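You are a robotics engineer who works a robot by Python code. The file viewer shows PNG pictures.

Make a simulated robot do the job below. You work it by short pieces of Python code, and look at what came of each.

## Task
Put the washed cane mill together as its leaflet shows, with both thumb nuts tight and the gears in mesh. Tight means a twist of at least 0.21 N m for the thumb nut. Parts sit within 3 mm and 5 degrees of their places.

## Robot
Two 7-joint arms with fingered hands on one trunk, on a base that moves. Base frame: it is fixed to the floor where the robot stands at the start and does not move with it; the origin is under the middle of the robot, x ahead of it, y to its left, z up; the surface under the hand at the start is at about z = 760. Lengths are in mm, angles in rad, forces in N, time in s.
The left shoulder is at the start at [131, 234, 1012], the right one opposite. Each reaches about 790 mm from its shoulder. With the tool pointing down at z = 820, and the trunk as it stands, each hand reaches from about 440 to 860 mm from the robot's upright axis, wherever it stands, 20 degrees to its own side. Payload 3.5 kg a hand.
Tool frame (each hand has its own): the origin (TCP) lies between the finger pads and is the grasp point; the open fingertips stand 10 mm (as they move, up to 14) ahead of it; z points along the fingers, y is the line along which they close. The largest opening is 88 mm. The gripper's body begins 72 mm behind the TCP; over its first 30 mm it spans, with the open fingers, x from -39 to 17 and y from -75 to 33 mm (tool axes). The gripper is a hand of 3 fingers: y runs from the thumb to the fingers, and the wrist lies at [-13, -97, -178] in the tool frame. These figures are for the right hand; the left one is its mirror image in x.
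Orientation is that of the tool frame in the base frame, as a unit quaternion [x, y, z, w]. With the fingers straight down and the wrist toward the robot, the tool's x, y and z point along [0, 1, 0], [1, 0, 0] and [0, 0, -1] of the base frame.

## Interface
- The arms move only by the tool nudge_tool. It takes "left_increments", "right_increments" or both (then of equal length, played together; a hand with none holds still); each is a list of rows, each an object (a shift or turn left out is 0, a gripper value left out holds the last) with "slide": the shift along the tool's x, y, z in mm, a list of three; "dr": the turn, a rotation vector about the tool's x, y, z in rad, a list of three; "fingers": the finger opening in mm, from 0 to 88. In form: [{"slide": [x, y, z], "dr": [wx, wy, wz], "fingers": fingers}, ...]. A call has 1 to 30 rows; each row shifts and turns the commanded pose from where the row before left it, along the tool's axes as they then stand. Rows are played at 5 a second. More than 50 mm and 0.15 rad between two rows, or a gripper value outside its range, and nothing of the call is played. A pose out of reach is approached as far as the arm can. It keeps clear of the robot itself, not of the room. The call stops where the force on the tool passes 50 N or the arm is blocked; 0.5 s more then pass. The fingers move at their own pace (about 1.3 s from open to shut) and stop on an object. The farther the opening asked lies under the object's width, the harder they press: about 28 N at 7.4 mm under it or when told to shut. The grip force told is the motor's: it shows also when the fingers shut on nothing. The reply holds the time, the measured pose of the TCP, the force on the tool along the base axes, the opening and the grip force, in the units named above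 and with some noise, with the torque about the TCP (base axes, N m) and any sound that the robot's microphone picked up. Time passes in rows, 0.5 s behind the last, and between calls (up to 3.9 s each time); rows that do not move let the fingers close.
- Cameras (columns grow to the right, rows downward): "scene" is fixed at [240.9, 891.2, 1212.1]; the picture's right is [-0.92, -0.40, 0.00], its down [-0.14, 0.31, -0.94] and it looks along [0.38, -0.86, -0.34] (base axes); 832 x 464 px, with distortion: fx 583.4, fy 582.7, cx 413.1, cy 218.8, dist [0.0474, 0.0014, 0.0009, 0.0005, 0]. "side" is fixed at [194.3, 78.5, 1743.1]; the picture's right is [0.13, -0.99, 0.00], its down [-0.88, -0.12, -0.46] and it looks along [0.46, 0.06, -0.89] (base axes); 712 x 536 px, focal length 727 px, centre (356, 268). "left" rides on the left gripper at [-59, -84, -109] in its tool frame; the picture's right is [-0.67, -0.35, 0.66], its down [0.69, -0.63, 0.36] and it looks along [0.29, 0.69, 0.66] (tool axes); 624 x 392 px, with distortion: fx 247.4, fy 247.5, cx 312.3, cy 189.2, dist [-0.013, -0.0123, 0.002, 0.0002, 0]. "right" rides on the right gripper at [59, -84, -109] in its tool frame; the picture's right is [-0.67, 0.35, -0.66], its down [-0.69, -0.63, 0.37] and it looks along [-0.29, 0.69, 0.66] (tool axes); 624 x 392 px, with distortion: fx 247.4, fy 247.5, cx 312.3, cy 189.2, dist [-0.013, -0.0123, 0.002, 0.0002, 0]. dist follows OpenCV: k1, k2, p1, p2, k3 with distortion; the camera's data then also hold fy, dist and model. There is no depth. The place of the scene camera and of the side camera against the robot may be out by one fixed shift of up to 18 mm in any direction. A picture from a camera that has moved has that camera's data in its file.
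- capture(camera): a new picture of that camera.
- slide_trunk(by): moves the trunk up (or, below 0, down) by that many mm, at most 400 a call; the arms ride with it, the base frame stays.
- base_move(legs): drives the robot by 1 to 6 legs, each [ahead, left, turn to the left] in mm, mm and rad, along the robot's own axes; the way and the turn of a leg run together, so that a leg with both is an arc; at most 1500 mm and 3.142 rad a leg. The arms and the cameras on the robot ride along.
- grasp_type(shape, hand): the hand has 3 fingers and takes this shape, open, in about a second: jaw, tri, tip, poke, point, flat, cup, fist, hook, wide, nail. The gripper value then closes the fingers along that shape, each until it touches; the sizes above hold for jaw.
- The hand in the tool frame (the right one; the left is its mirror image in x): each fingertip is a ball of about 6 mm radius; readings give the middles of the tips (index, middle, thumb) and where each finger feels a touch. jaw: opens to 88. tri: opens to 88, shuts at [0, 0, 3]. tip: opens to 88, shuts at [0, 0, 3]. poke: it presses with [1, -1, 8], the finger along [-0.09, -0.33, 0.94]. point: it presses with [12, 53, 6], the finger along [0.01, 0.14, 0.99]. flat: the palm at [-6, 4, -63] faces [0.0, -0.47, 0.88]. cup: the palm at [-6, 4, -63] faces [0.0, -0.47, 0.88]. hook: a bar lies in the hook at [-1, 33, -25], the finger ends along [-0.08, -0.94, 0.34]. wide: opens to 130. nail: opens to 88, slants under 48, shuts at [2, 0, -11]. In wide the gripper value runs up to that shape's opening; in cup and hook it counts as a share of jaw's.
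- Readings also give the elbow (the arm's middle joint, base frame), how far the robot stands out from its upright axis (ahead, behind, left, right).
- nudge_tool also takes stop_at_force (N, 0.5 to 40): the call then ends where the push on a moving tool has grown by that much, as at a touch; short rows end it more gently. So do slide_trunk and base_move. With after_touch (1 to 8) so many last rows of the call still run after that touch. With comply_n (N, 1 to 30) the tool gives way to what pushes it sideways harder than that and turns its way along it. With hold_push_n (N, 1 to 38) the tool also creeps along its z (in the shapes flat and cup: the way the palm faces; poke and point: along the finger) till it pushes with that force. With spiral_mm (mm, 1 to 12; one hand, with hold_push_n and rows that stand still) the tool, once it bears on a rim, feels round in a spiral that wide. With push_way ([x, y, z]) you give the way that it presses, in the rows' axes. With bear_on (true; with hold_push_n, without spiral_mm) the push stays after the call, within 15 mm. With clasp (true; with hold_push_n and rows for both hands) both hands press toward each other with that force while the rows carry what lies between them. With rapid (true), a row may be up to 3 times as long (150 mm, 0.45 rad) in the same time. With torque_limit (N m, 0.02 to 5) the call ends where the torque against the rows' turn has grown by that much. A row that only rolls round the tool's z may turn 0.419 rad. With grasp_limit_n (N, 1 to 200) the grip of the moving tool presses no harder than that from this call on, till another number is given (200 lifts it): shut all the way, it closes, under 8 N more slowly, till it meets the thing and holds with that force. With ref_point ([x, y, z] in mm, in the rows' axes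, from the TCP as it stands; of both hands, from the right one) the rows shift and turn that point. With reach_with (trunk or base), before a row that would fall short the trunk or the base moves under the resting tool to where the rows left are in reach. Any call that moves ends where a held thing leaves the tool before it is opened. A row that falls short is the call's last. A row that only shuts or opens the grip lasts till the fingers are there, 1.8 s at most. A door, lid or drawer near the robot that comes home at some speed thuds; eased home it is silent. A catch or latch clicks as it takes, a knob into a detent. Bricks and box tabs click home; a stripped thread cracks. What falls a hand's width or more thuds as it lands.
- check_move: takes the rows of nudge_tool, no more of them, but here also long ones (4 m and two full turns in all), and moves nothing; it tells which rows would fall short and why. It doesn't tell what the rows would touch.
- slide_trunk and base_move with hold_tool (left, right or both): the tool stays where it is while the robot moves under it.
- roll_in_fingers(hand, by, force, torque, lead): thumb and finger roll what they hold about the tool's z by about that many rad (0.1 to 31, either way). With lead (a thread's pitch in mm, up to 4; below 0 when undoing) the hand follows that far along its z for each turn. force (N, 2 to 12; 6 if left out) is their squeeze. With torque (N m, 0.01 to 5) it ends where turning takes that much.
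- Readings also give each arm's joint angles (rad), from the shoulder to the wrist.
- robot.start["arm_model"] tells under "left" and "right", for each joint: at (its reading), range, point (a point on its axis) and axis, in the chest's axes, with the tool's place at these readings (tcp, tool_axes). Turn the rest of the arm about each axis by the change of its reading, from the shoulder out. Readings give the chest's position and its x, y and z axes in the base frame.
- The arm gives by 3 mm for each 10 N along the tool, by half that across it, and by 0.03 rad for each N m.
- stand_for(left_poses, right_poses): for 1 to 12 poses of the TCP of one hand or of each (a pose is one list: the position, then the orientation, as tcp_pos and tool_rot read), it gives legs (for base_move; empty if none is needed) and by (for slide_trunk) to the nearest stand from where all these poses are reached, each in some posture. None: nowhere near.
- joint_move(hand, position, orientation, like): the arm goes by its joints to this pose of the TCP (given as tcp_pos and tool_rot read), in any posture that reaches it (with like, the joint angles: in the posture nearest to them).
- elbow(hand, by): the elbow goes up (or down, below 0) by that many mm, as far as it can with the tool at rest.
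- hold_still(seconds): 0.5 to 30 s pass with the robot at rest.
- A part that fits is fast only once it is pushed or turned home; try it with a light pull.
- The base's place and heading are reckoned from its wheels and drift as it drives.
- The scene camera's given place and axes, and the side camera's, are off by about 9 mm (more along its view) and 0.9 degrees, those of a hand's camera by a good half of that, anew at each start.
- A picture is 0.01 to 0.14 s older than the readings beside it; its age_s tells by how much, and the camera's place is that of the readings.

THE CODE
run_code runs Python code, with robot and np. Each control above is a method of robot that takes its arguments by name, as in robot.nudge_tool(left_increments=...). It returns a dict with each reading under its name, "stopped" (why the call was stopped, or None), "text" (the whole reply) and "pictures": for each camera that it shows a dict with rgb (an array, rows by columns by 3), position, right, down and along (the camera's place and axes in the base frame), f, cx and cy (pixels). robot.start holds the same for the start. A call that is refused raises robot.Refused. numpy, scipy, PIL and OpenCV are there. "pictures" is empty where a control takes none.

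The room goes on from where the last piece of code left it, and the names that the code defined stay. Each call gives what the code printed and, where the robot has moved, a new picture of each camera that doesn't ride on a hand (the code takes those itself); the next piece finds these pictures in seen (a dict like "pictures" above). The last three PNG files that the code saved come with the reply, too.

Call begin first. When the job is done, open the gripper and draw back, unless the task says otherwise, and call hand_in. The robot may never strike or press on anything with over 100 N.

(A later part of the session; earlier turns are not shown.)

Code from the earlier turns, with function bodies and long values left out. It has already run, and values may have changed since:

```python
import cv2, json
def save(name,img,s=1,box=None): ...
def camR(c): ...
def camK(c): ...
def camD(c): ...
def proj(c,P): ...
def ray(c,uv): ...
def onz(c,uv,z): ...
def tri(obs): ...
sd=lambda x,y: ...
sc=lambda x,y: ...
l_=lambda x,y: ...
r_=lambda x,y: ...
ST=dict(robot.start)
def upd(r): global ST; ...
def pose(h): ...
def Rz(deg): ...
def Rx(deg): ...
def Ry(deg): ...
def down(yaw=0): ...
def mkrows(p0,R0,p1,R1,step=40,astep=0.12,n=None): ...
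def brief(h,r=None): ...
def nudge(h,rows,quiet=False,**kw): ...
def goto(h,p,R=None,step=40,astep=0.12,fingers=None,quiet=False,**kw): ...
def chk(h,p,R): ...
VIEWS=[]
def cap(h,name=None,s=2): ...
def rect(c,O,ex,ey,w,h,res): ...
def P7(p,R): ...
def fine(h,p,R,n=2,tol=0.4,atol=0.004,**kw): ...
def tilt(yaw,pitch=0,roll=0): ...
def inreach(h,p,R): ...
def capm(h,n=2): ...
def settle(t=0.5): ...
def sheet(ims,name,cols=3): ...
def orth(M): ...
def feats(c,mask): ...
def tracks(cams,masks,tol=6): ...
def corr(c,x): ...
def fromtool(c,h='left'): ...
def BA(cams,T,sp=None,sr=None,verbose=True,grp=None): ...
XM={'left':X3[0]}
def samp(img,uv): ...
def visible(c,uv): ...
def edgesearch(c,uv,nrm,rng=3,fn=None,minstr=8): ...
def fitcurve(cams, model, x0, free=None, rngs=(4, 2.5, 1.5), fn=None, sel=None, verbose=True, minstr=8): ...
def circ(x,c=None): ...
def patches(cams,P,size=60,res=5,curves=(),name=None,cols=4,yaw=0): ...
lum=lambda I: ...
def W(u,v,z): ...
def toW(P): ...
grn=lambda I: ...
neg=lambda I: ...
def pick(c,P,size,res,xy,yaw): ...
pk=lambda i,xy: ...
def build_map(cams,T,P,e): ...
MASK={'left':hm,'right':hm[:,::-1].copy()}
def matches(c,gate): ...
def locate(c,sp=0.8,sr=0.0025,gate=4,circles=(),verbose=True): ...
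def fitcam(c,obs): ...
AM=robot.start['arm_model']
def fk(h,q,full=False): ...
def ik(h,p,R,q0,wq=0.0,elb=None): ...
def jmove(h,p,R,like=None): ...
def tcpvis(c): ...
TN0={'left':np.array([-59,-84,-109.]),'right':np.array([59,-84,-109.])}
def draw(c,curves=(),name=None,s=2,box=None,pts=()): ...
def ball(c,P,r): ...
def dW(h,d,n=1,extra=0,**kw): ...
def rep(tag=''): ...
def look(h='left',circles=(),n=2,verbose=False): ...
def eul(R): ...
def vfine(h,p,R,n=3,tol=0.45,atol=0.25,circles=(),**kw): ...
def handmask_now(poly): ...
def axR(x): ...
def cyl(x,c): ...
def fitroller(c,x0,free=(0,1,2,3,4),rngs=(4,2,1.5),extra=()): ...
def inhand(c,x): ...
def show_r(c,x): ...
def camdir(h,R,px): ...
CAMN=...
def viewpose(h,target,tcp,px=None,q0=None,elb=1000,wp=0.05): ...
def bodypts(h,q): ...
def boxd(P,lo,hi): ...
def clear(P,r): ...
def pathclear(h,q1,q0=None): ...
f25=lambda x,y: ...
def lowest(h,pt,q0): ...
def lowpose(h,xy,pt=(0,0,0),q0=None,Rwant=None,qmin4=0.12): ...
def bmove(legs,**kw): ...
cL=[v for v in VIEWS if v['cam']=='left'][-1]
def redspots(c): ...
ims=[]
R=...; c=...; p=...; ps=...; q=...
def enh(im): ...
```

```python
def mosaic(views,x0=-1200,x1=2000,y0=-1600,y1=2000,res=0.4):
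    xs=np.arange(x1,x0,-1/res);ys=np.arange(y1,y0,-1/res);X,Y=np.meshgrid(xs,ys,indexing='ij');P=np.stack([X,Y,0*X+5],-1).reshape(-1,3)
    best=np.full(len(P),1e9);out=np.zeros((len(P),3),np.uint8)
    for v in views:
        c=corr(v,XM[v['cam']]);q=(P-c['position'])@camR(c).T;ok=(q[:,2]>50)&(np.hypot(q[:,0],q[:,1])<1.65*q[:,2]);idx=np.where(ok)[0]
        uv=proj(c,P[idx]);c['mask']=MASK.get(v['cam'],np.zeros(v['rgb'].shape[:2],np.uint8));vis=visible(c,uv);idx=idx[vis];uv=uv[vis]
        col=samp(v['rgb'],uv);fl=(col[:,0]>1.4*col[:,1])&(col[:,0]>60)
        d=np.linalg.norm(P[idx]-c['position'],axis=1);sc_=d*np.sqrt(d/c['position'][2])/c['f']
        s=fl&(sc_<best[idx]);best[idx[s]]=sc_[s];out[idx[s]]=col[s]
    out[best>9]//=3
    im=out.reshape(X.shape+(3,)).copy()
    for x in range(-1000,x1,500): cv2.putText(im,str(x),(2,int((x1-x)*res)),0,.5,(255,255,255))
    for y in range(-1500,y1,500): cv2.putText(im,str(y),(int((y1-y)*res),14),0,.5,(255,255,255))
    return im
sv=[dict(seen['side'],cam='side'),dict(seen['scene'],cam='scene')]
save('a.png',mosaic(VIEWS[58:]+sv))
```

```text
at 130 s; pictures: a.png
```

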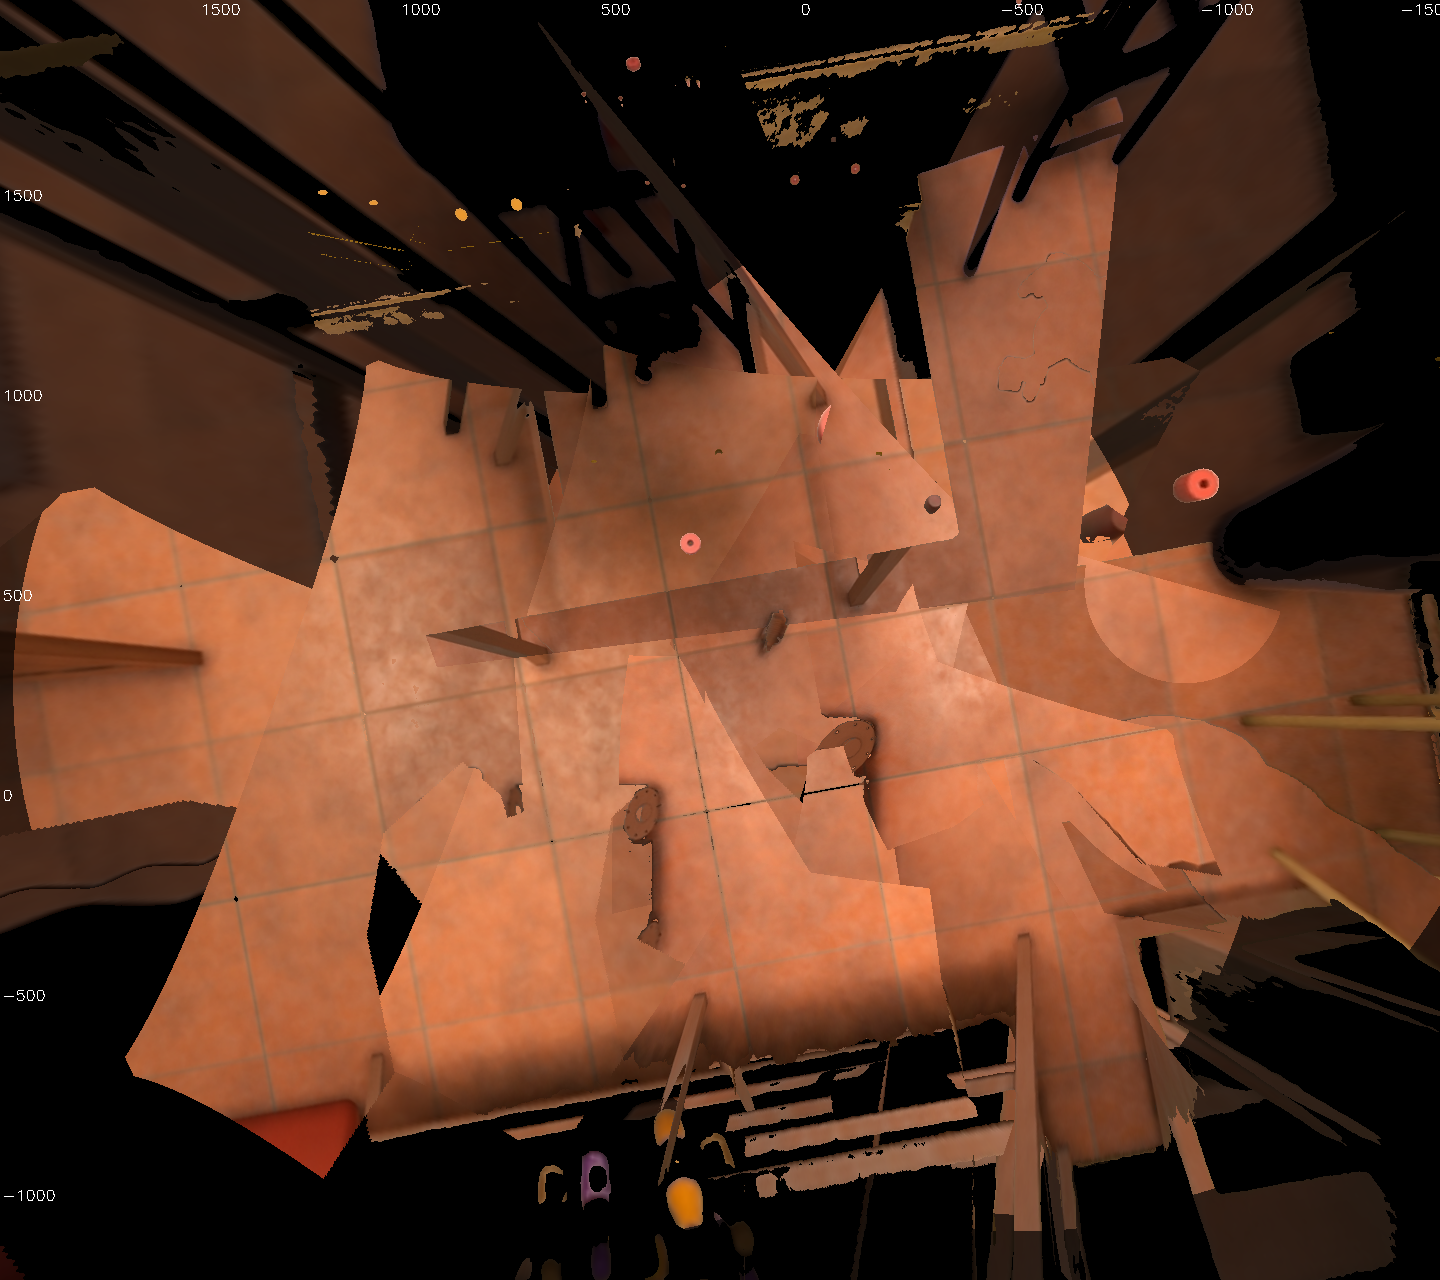

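```python
r=upd(robot.slide_trunk(by=-110)); print(ST['chest position'],ST['stands out'],pose('right')[0],pose('left')[0])
def minx(h,q): return min(P[0]-r for t in np.linspace(0,1,10) for P,r in bodypts(h,q*t+(1-t)*np.array(ST[h+'_joint angles'])))
def bestview(h,tg,tcp,px=None,n=12,wp=0.1):
    lo,hi=np.array(AM[h]['range']).T;rs=np.random.RandomState(1);best=None
    for k in range(n):
        q0=np.array(ST[h+'_joint angles']) if k==0 else np.r_[0.5,0.5,rs.uniform(-2.2,2.2),0.6,rs.uniform(-2.5,2.5),rs.uniform(-1.5,1.5),rs.uniform(-2.5,2.5)]
        p,R,q,ps=viewpose(h,tg,tcp,px=px,q0=q0,elb=0,wp=wp)
        d=np.array(tg)-(p+R@TN0[h]);d/=np.linalg.norm(d);a=np.degrees(np.arccos(np.clip(d@R@ray(CAMN[h],px or ((440,170) if h=='left' else (184,170))),-1,1)))
        s=a*5+np.linalg.norm(p-tcp)+4*np.abs(q-ST[h+'_joint angles']).sum()
        if best is None or s<best[0]: best=(s,p,R,q,ps,a)
    return best[1:]
ims=[]
for h,tg,tcp in [('right',[1500,200,0],[100,150,230]),('right',[-1000,-100,0],[-20,100,200])]:
    p,R,q,ps,a=bestview(h,tg,tcp); print(p,q,a,minx(h,q),pathclear(h,q),p+R@TN0[h])
    if minx(h,q)<-400 or pathclear(h,q)[0]<60: continue
    try: jmove(h,p,R,q)
    except robot.Refused as e: print(e); continue
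    c=capm(h,6); im=draw(c,s=2.5); save('v%d.png'%len(ims),enh(im) if len(ims) else im); ims.append(im)
```

```text
[-85.8, 539.3, 979.8] [443.0, 256.0, 560.0, 348.0] [123.4 252.1 420.6] [120.6 927.1 597.5]
[105.52 165.7  300.93] [ 0.3   0.41 -1.5   0.37  1.4   1.39  0.64] 8.354949704075198 -185.19188753347842 (np.float64(110.82472481981705), 'table') [ 11.78 220.47 404.05]
right t=135.6 p [105.3 164.9 301.7] yaw/pitch/roll [-54.9   -7.46  49.64] F [-0.1  0.4  0.2] T [-0.02  0.    0.02] w 87.7 gf 0.1  
   q [0.258, 0.457, -1.314, 0.475, 1.26, 1.347, 0.593] elbow [-68.3, 197.0, 679.2]
[-47.93 120.39 292.81] [0.63 0.1  1.59 0.35 1.39 1.37 0.71] 11.132715461837817 -133.49431838628507 (np.float64(283.9019299262022), 'table') [ 20.37 128.95 425.78]
right t=139.4 p [-46.8 121.5 292.6] yaw/pitch/roll [128.99  22.55  56.89] F [-0.7  0.7 -0.8] T [-0.01  0.   -0.02] w 87.7 gf 0.1  
   q [0.607, 0.054, 1.511, 0.449, 1.48, 1.395, 0.651] elbow [32.3, 272.7, 670.9]
at 139 s; pictures: scene, side, v0.png, v1.png
```

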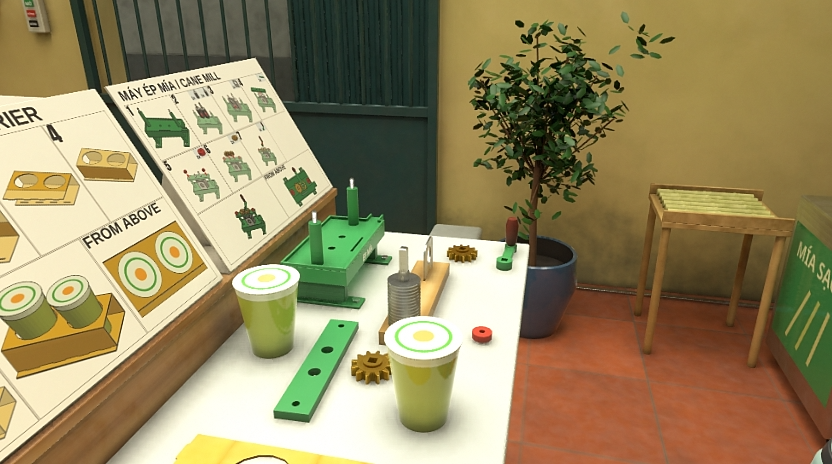

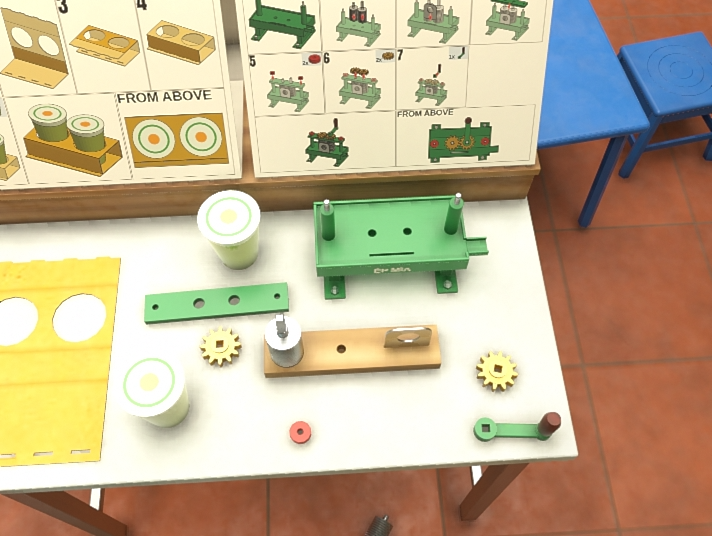

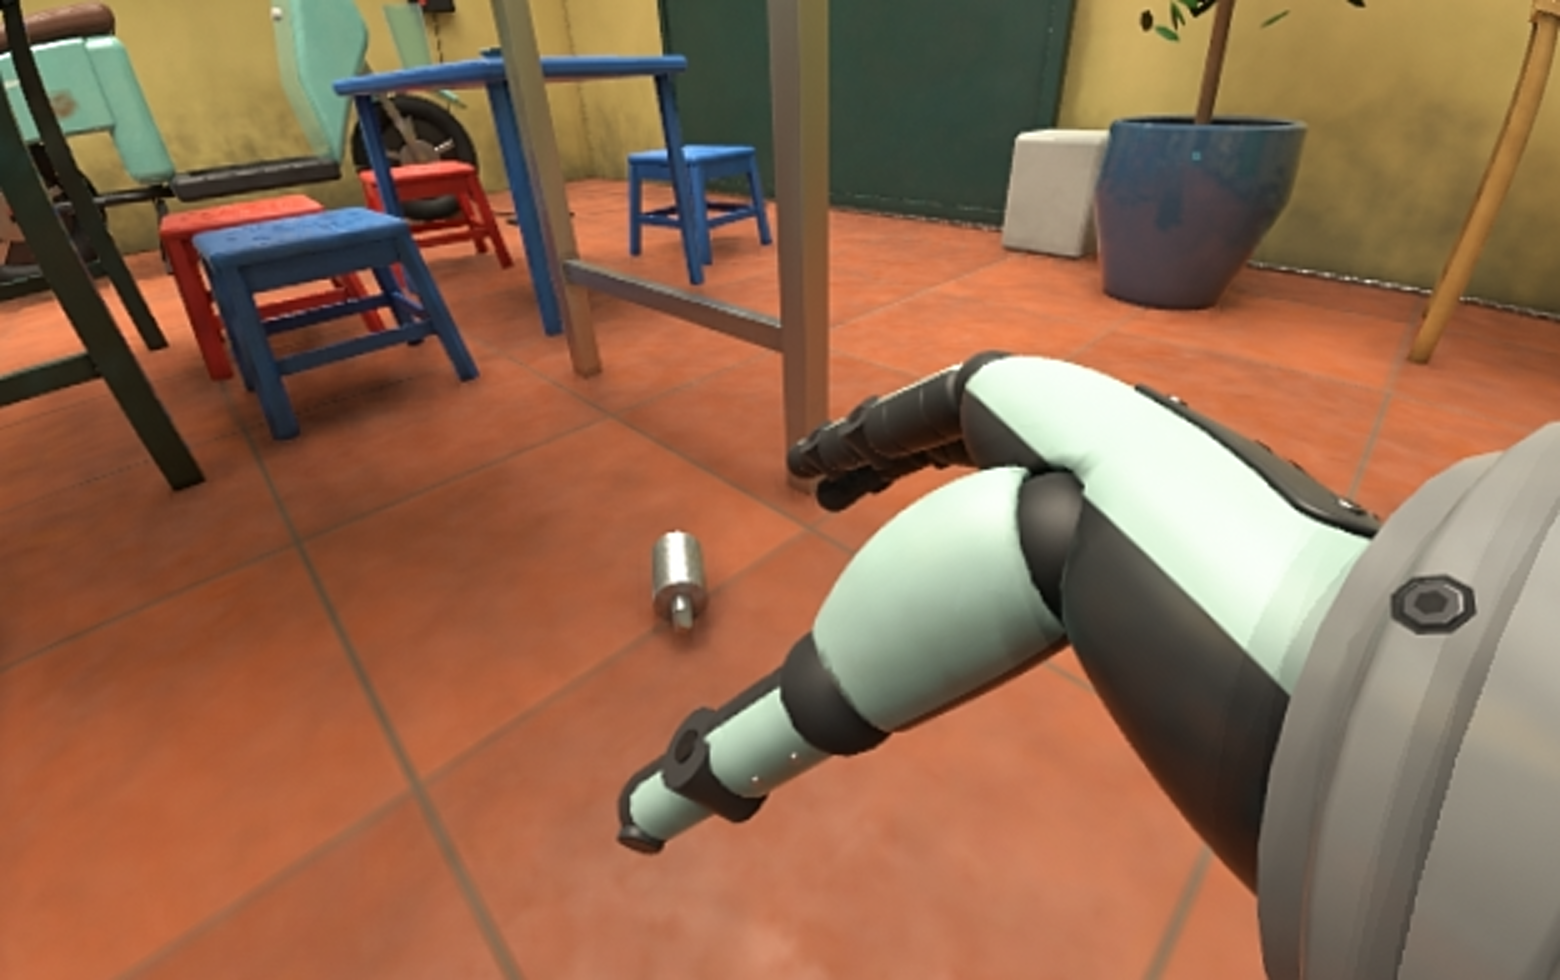

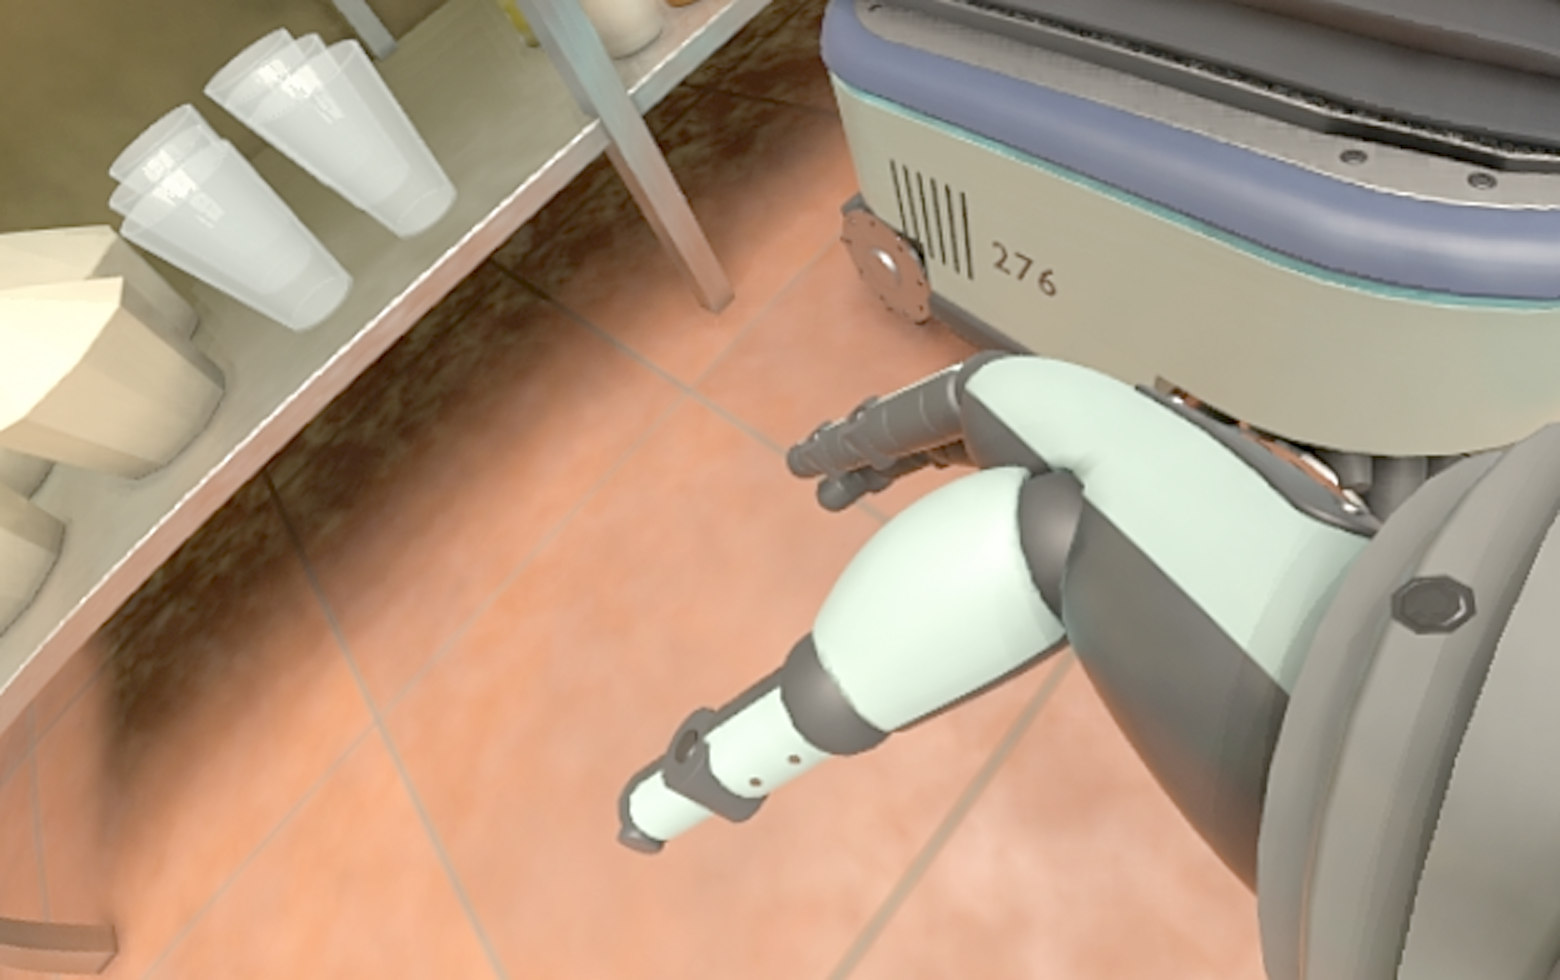

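```python
r=upd(robot.slide_trunk(by=-110)); print(r['stopped'],ST['chest position'],ST['stands out'],pose('right')[0],pose('left')[0],ST['trunk travel left (down, up)'])
print([l for l in r['text'].split('\n') if ': ' not in l or 'reach' in l])
ims=[]
for h,tg,tcp in [('right',[-1000,-100,0],[0,130,100])]:
    p,R,q,ps,a=bestview(h,tg,tcp,px=(200,110),wp=0.3); print(p,q,a,minx(h,q),pathclear(h,q),p+R@TN0[h])
    if minx(h,q)<-400 or pathclear(h,q)[0]<60: continue
    try: jmove(h,p,R,q)
    except robot.Refused as e: print(e); continue
    c=capm(h,8); im=draw(c,s=2.5); save('v0.png',enh(im))
```

```text
None [-43.0, 539.3, 885.0] [384.0, 256.0, 570.0, 465.0] [-48.  120.8 218.3] [120.5 927.8 522.7] [0.0, 455.0]
['right hand out of reach, approached as far as the arm can: row 1']
[ -5.96 135.73 131.45] [0.69 0.12 1.56 0.27 1.61 0.99 0.2 ] 25.241872985858546 -96.09595912629058 (np.float64(281.65885248280523), 'table') [ 49.28 112.26 268.62]
right t=142.1 p [ -4.9 134.4 133. ] yaw/pitch/roll [152.57  10.44  30.74] F [ 0.1 -0.1 -0.7] T [ 0.02 -0.01 -0.01] w 87.7 gf 0.0  
   q [0.7, 0.037, 1.578, 0.443, 1.649, 1.019, 0.077] elbow [46.9, 280.7, 564.3]
at 142 s; pictures: scene, side, v0.png
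```

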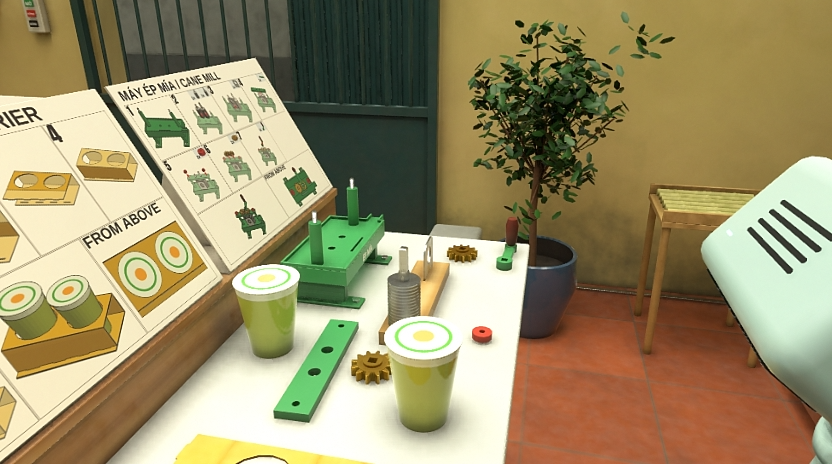

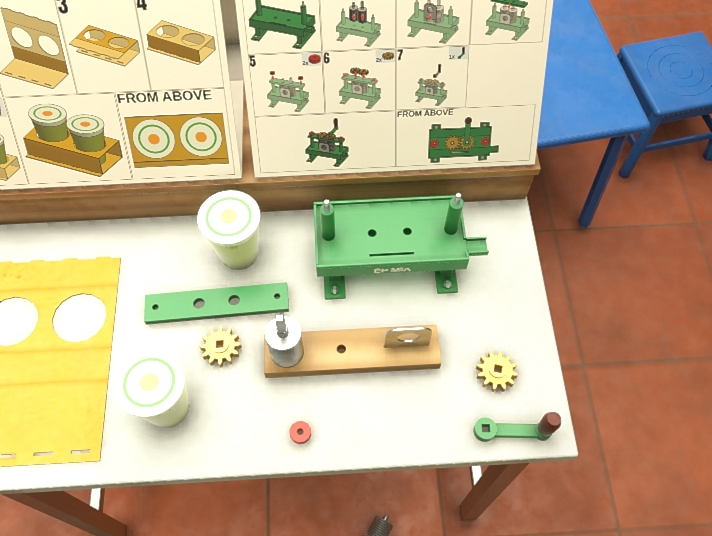

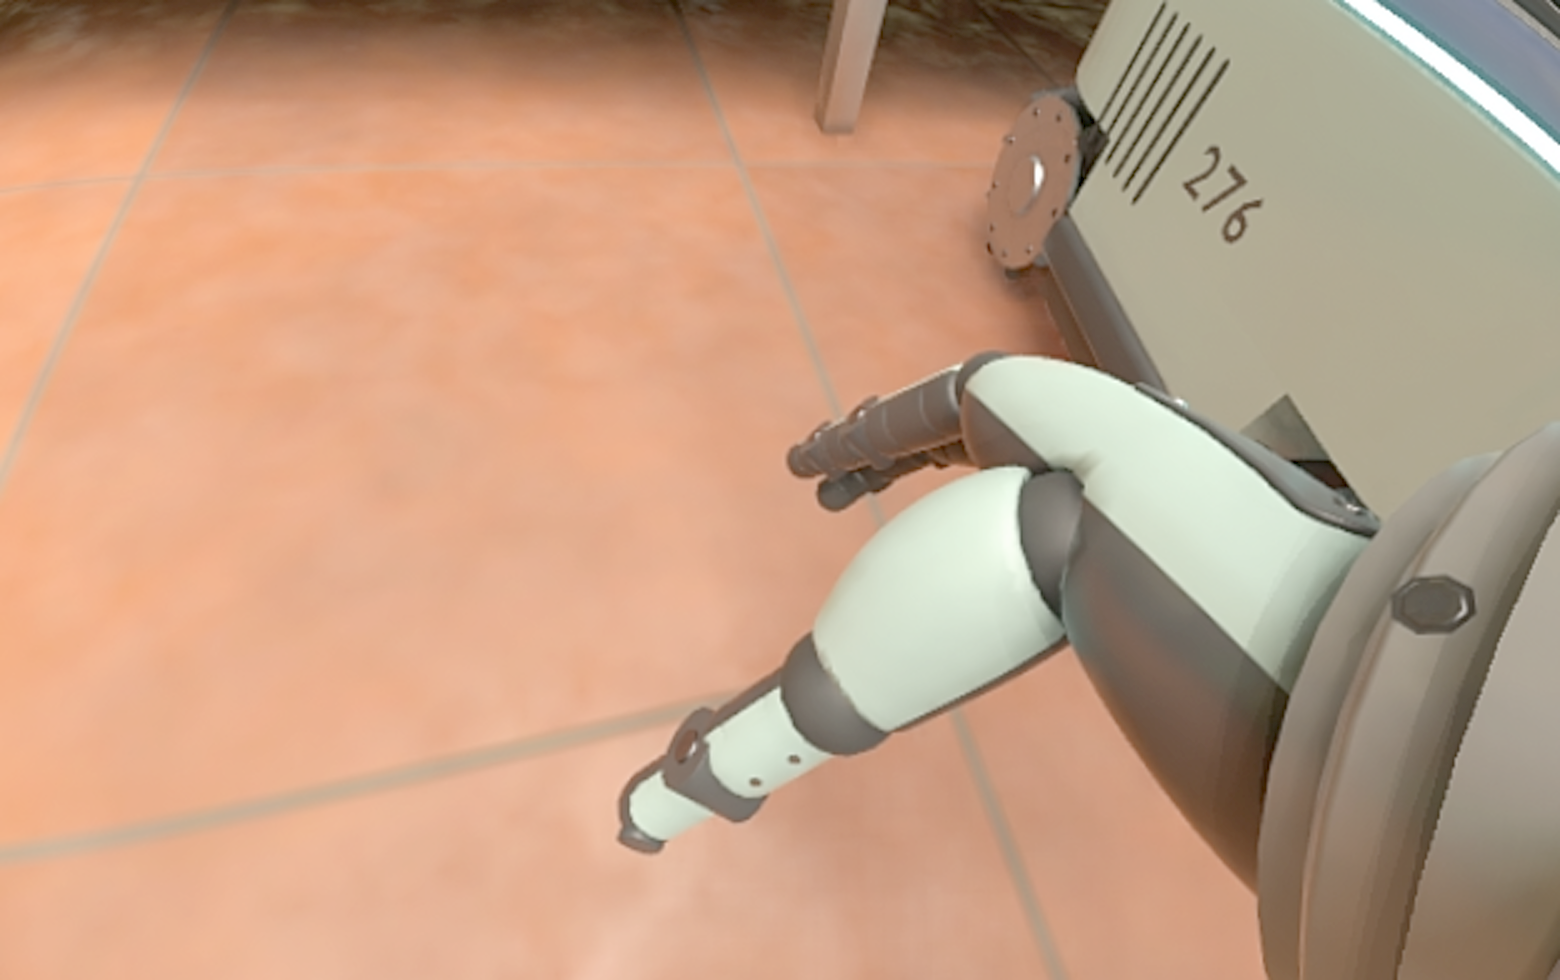

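```python
p,R,q,ps=viewpose('right',[-1000,-100,0],[0,130,150],px=(260,60),elb=0,wp=0.1); print(p,q,p+R@TN0['right'])
jmove('right',p,R,q); c=capm('right',8); save('v0.png',enh(draw(c,s=2.5,box=(0,0,624,220))))
r=upd(robot.slide_trunk(by=110)); print(r['stopped'],ST['chest position'],ST['stands out'],pose('right')[0],pose('left')[0])
bmove([[110,-640,0]])
c=capm('left',4); draw(c,s=2.5,name='v1.png')
p,R,q,ps,a=bestview('left',[-170,600,0],[120,330,550]); print(p,q,a,minx('left',q),pathclear('left',q))
if minx('left',q)>-400 and pathclear('left',q)[0]>60:
    jmove('left',p,R,q); c=capm('left',4); draw(c,s=2.5,name='v2.png')
```

```text
[ -3.21 132.28 163.84] [ 0.62  0.08  0.99  0.47  1.9   1.48 -0.31] [ 92.86 102.35 274.71]
right t=143.4 p [ -2.9 132.8 165. ] yaw/pitch/roll [166.09  -8.32  25.51] F [ 0.  -0.7 -0.6] T [0.01 0.   0.  ] w 87.7 gf 0.0  
   q [0.621, 0.049, 1.038, 0.531, 1.854, 1.499, -0.351] elbow [39.3, 278.6, 560.7]
None [-103.3, 540.3, 1019.9] [411.0, 256.0, 598.0, 452.0] [ 79.2 132.4 318.4] [120.3 927.6 630.8]
base [-62.1, -106.1, -0.009] stop None [411.0, 254.0, 598.0, 452.0]
[119.81 330.28 550.07] [ 0.11  1.1  -0.7   1.98  1.38 -2.36  2.12] 0.0693427872984932 -117.41213746200597 (np.float64(93.17050617934733), 'table')
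left t=150.9 p [120.1 331.8 551.5] yaw/pitch/roll [53.58 30.37 54.24] F [-0.1 -0.9  0.6] T [-0.03 -0.04 -0.04] w 69.2 gf 0.1  
   q [0.108, 1.121, -0.712, 2.004, 1.37, -2.334, 2.121] elbow [42.1, 399.4, 859.3]
at 151 s; pictures: scene, side, v0.png, v1.png, v2.png
```

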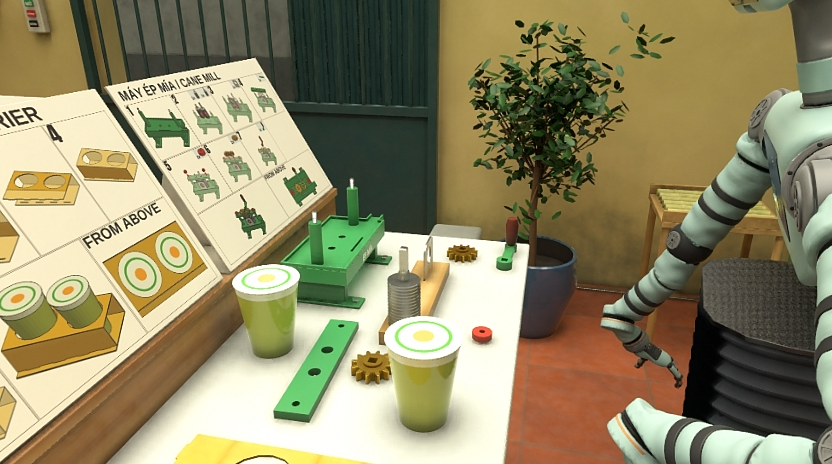

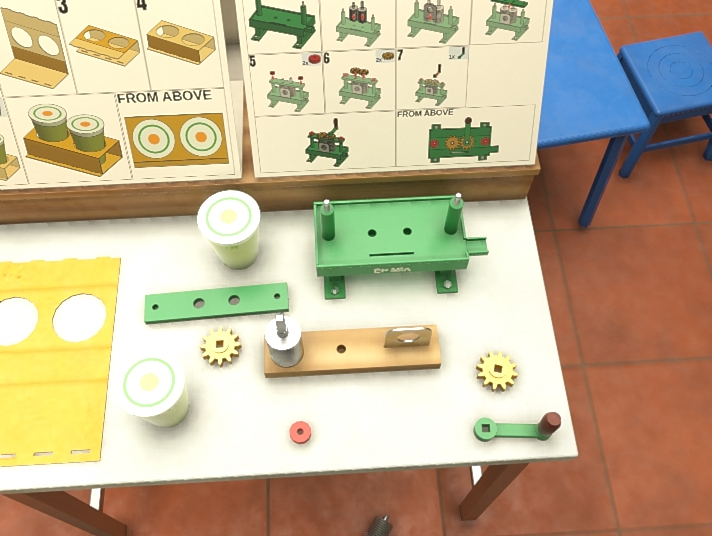

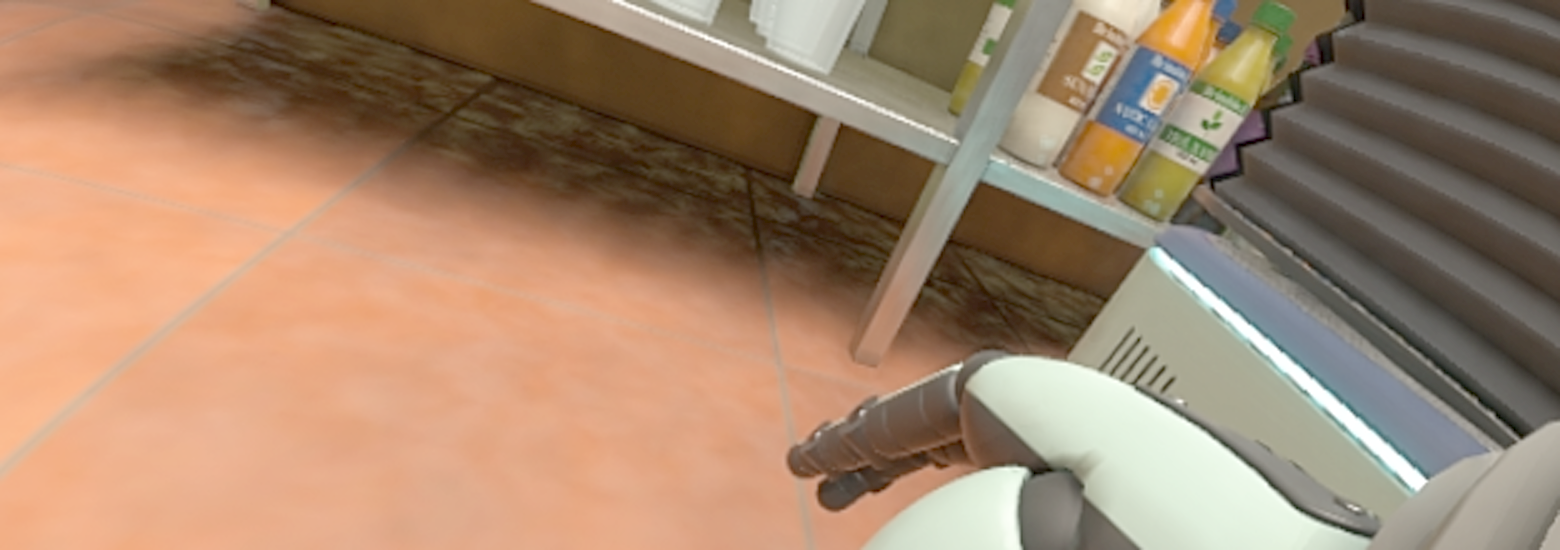

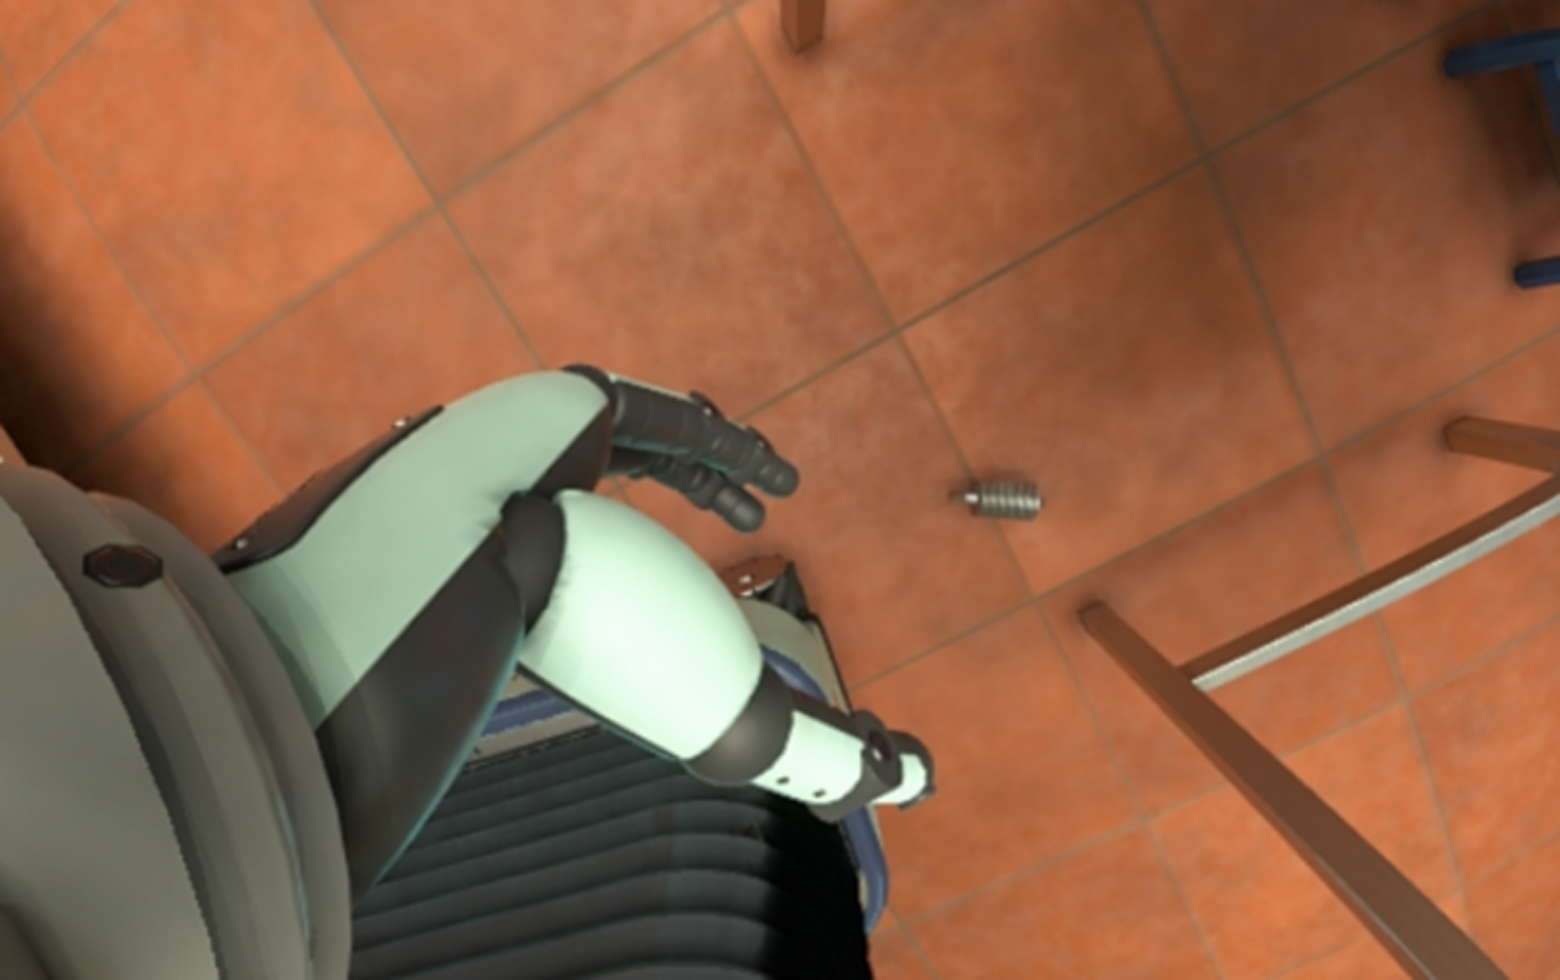

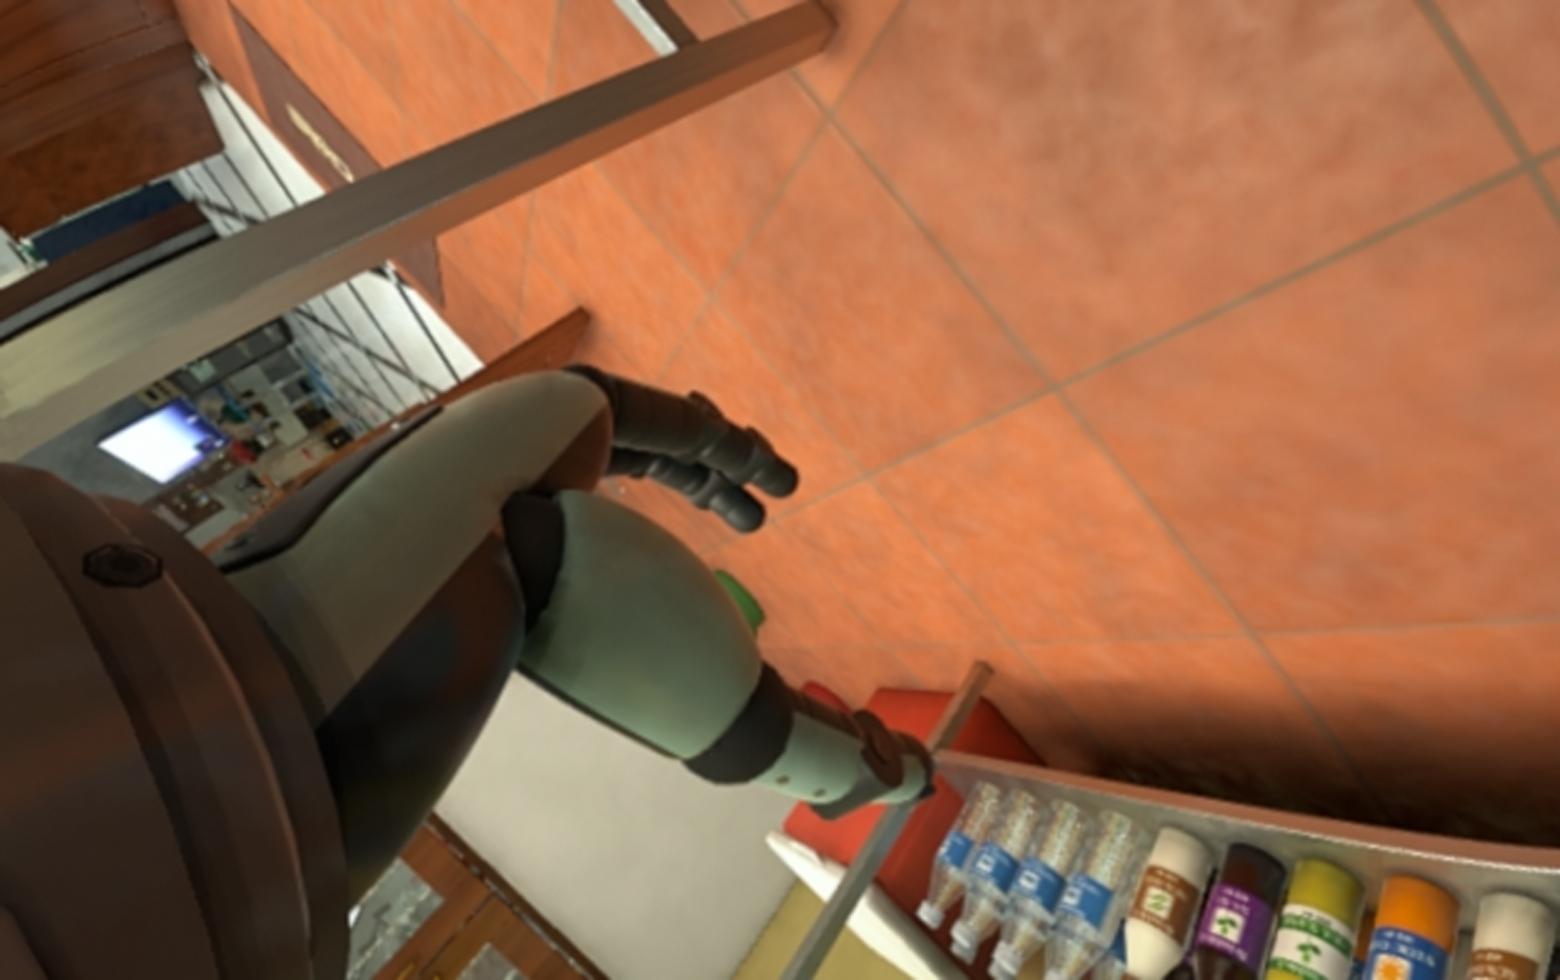

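```python
def basexy(): 
    x,y,a=ST['robot x, y, heading']; return np.array([x,y,0.]),Rz(np.degrees(a))
def B(x,y,z):
    o,R=basexy(); return o+R@np.array([x,y,z],float)
def Binv(P):
    o,R=basexy(); return R.T@(np.array(P)-o)
ims=[]
for h,tg,tcp in [('left',B(215,0,240),B(330,260,430)),('left',[-900,600,0],B(170,380,300)),('left',[800,900,0],B(200,400,380))]:
    p,R,q,ps,a=bestview(h,tg,tcp); print(p,q,a,minx(h,q),pathclear(h,q),p+R@TN0[h])
    if minx(h,q)<-400 or pathclear(h,q)[0]<40: continue
    try: jmove(h,p,R,q)
    except robot.Refused as e: print(e); continue
    c=capm(h,6); im=draw(c,s=2.5); save('v%d.png'%len(ims),enh(im) if len(ims)<2 else im); ims.append(im)
```

```text
[269.71 151.91 429.85] [ 0.45  0.38 -0.04  0.9   1.49 -1.84  0.7 ] 0.03091521530067396 -17.72748229258496 (np.float64(26.719139787377273), 'table') [340.25 170.04 560.67]
[ 90.09 266.69 353.77] [ 0.54  0.32 -0.85  0.39  1.35 -1.67 -1.04] 6.821283286199363 -17.72748229258496 (np.float64(106.24728274936905), 'table') [163.59 248.28 482.91]
left t=153.8 p [ 88.8 266.5 354.3] yaw/pitch/roll [-131.96   23.22  -60.97] F [-0.5  0.   0.5] T [-0.01  0.   -0.03] w 69.2 gf 0.0  
   q [0.515, 0.34, -0.834, 0.445, 1.346, -1.686, -1.019] elbow [131.2, 200.8, 725.2]
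[140.74 292.61 379.89] [ 0.48  0.55 -2.07  1.08  0.38 -1.82 -0.75] 0.03735107612193026 -50.10597589402269 (np.float64(174.05181866163758), 'table') [ 78.22 240.81 505.69]
left t=156.4 p [141.  293.4 379.9] yaw/pitch/roll [112.19  29.73 -67.08] F [-0.2  0.   0.2] T [-0.05  0.02  0.  ] w 69.2 gf 0.0  
   q [0.452, 0.565, -2.005, 1.08, 0.332, -1.817, -0.777] elbow [86.5, 266.0, 737.5]
at 156 s; pictures: scene, side, v0.png, v1.png
```

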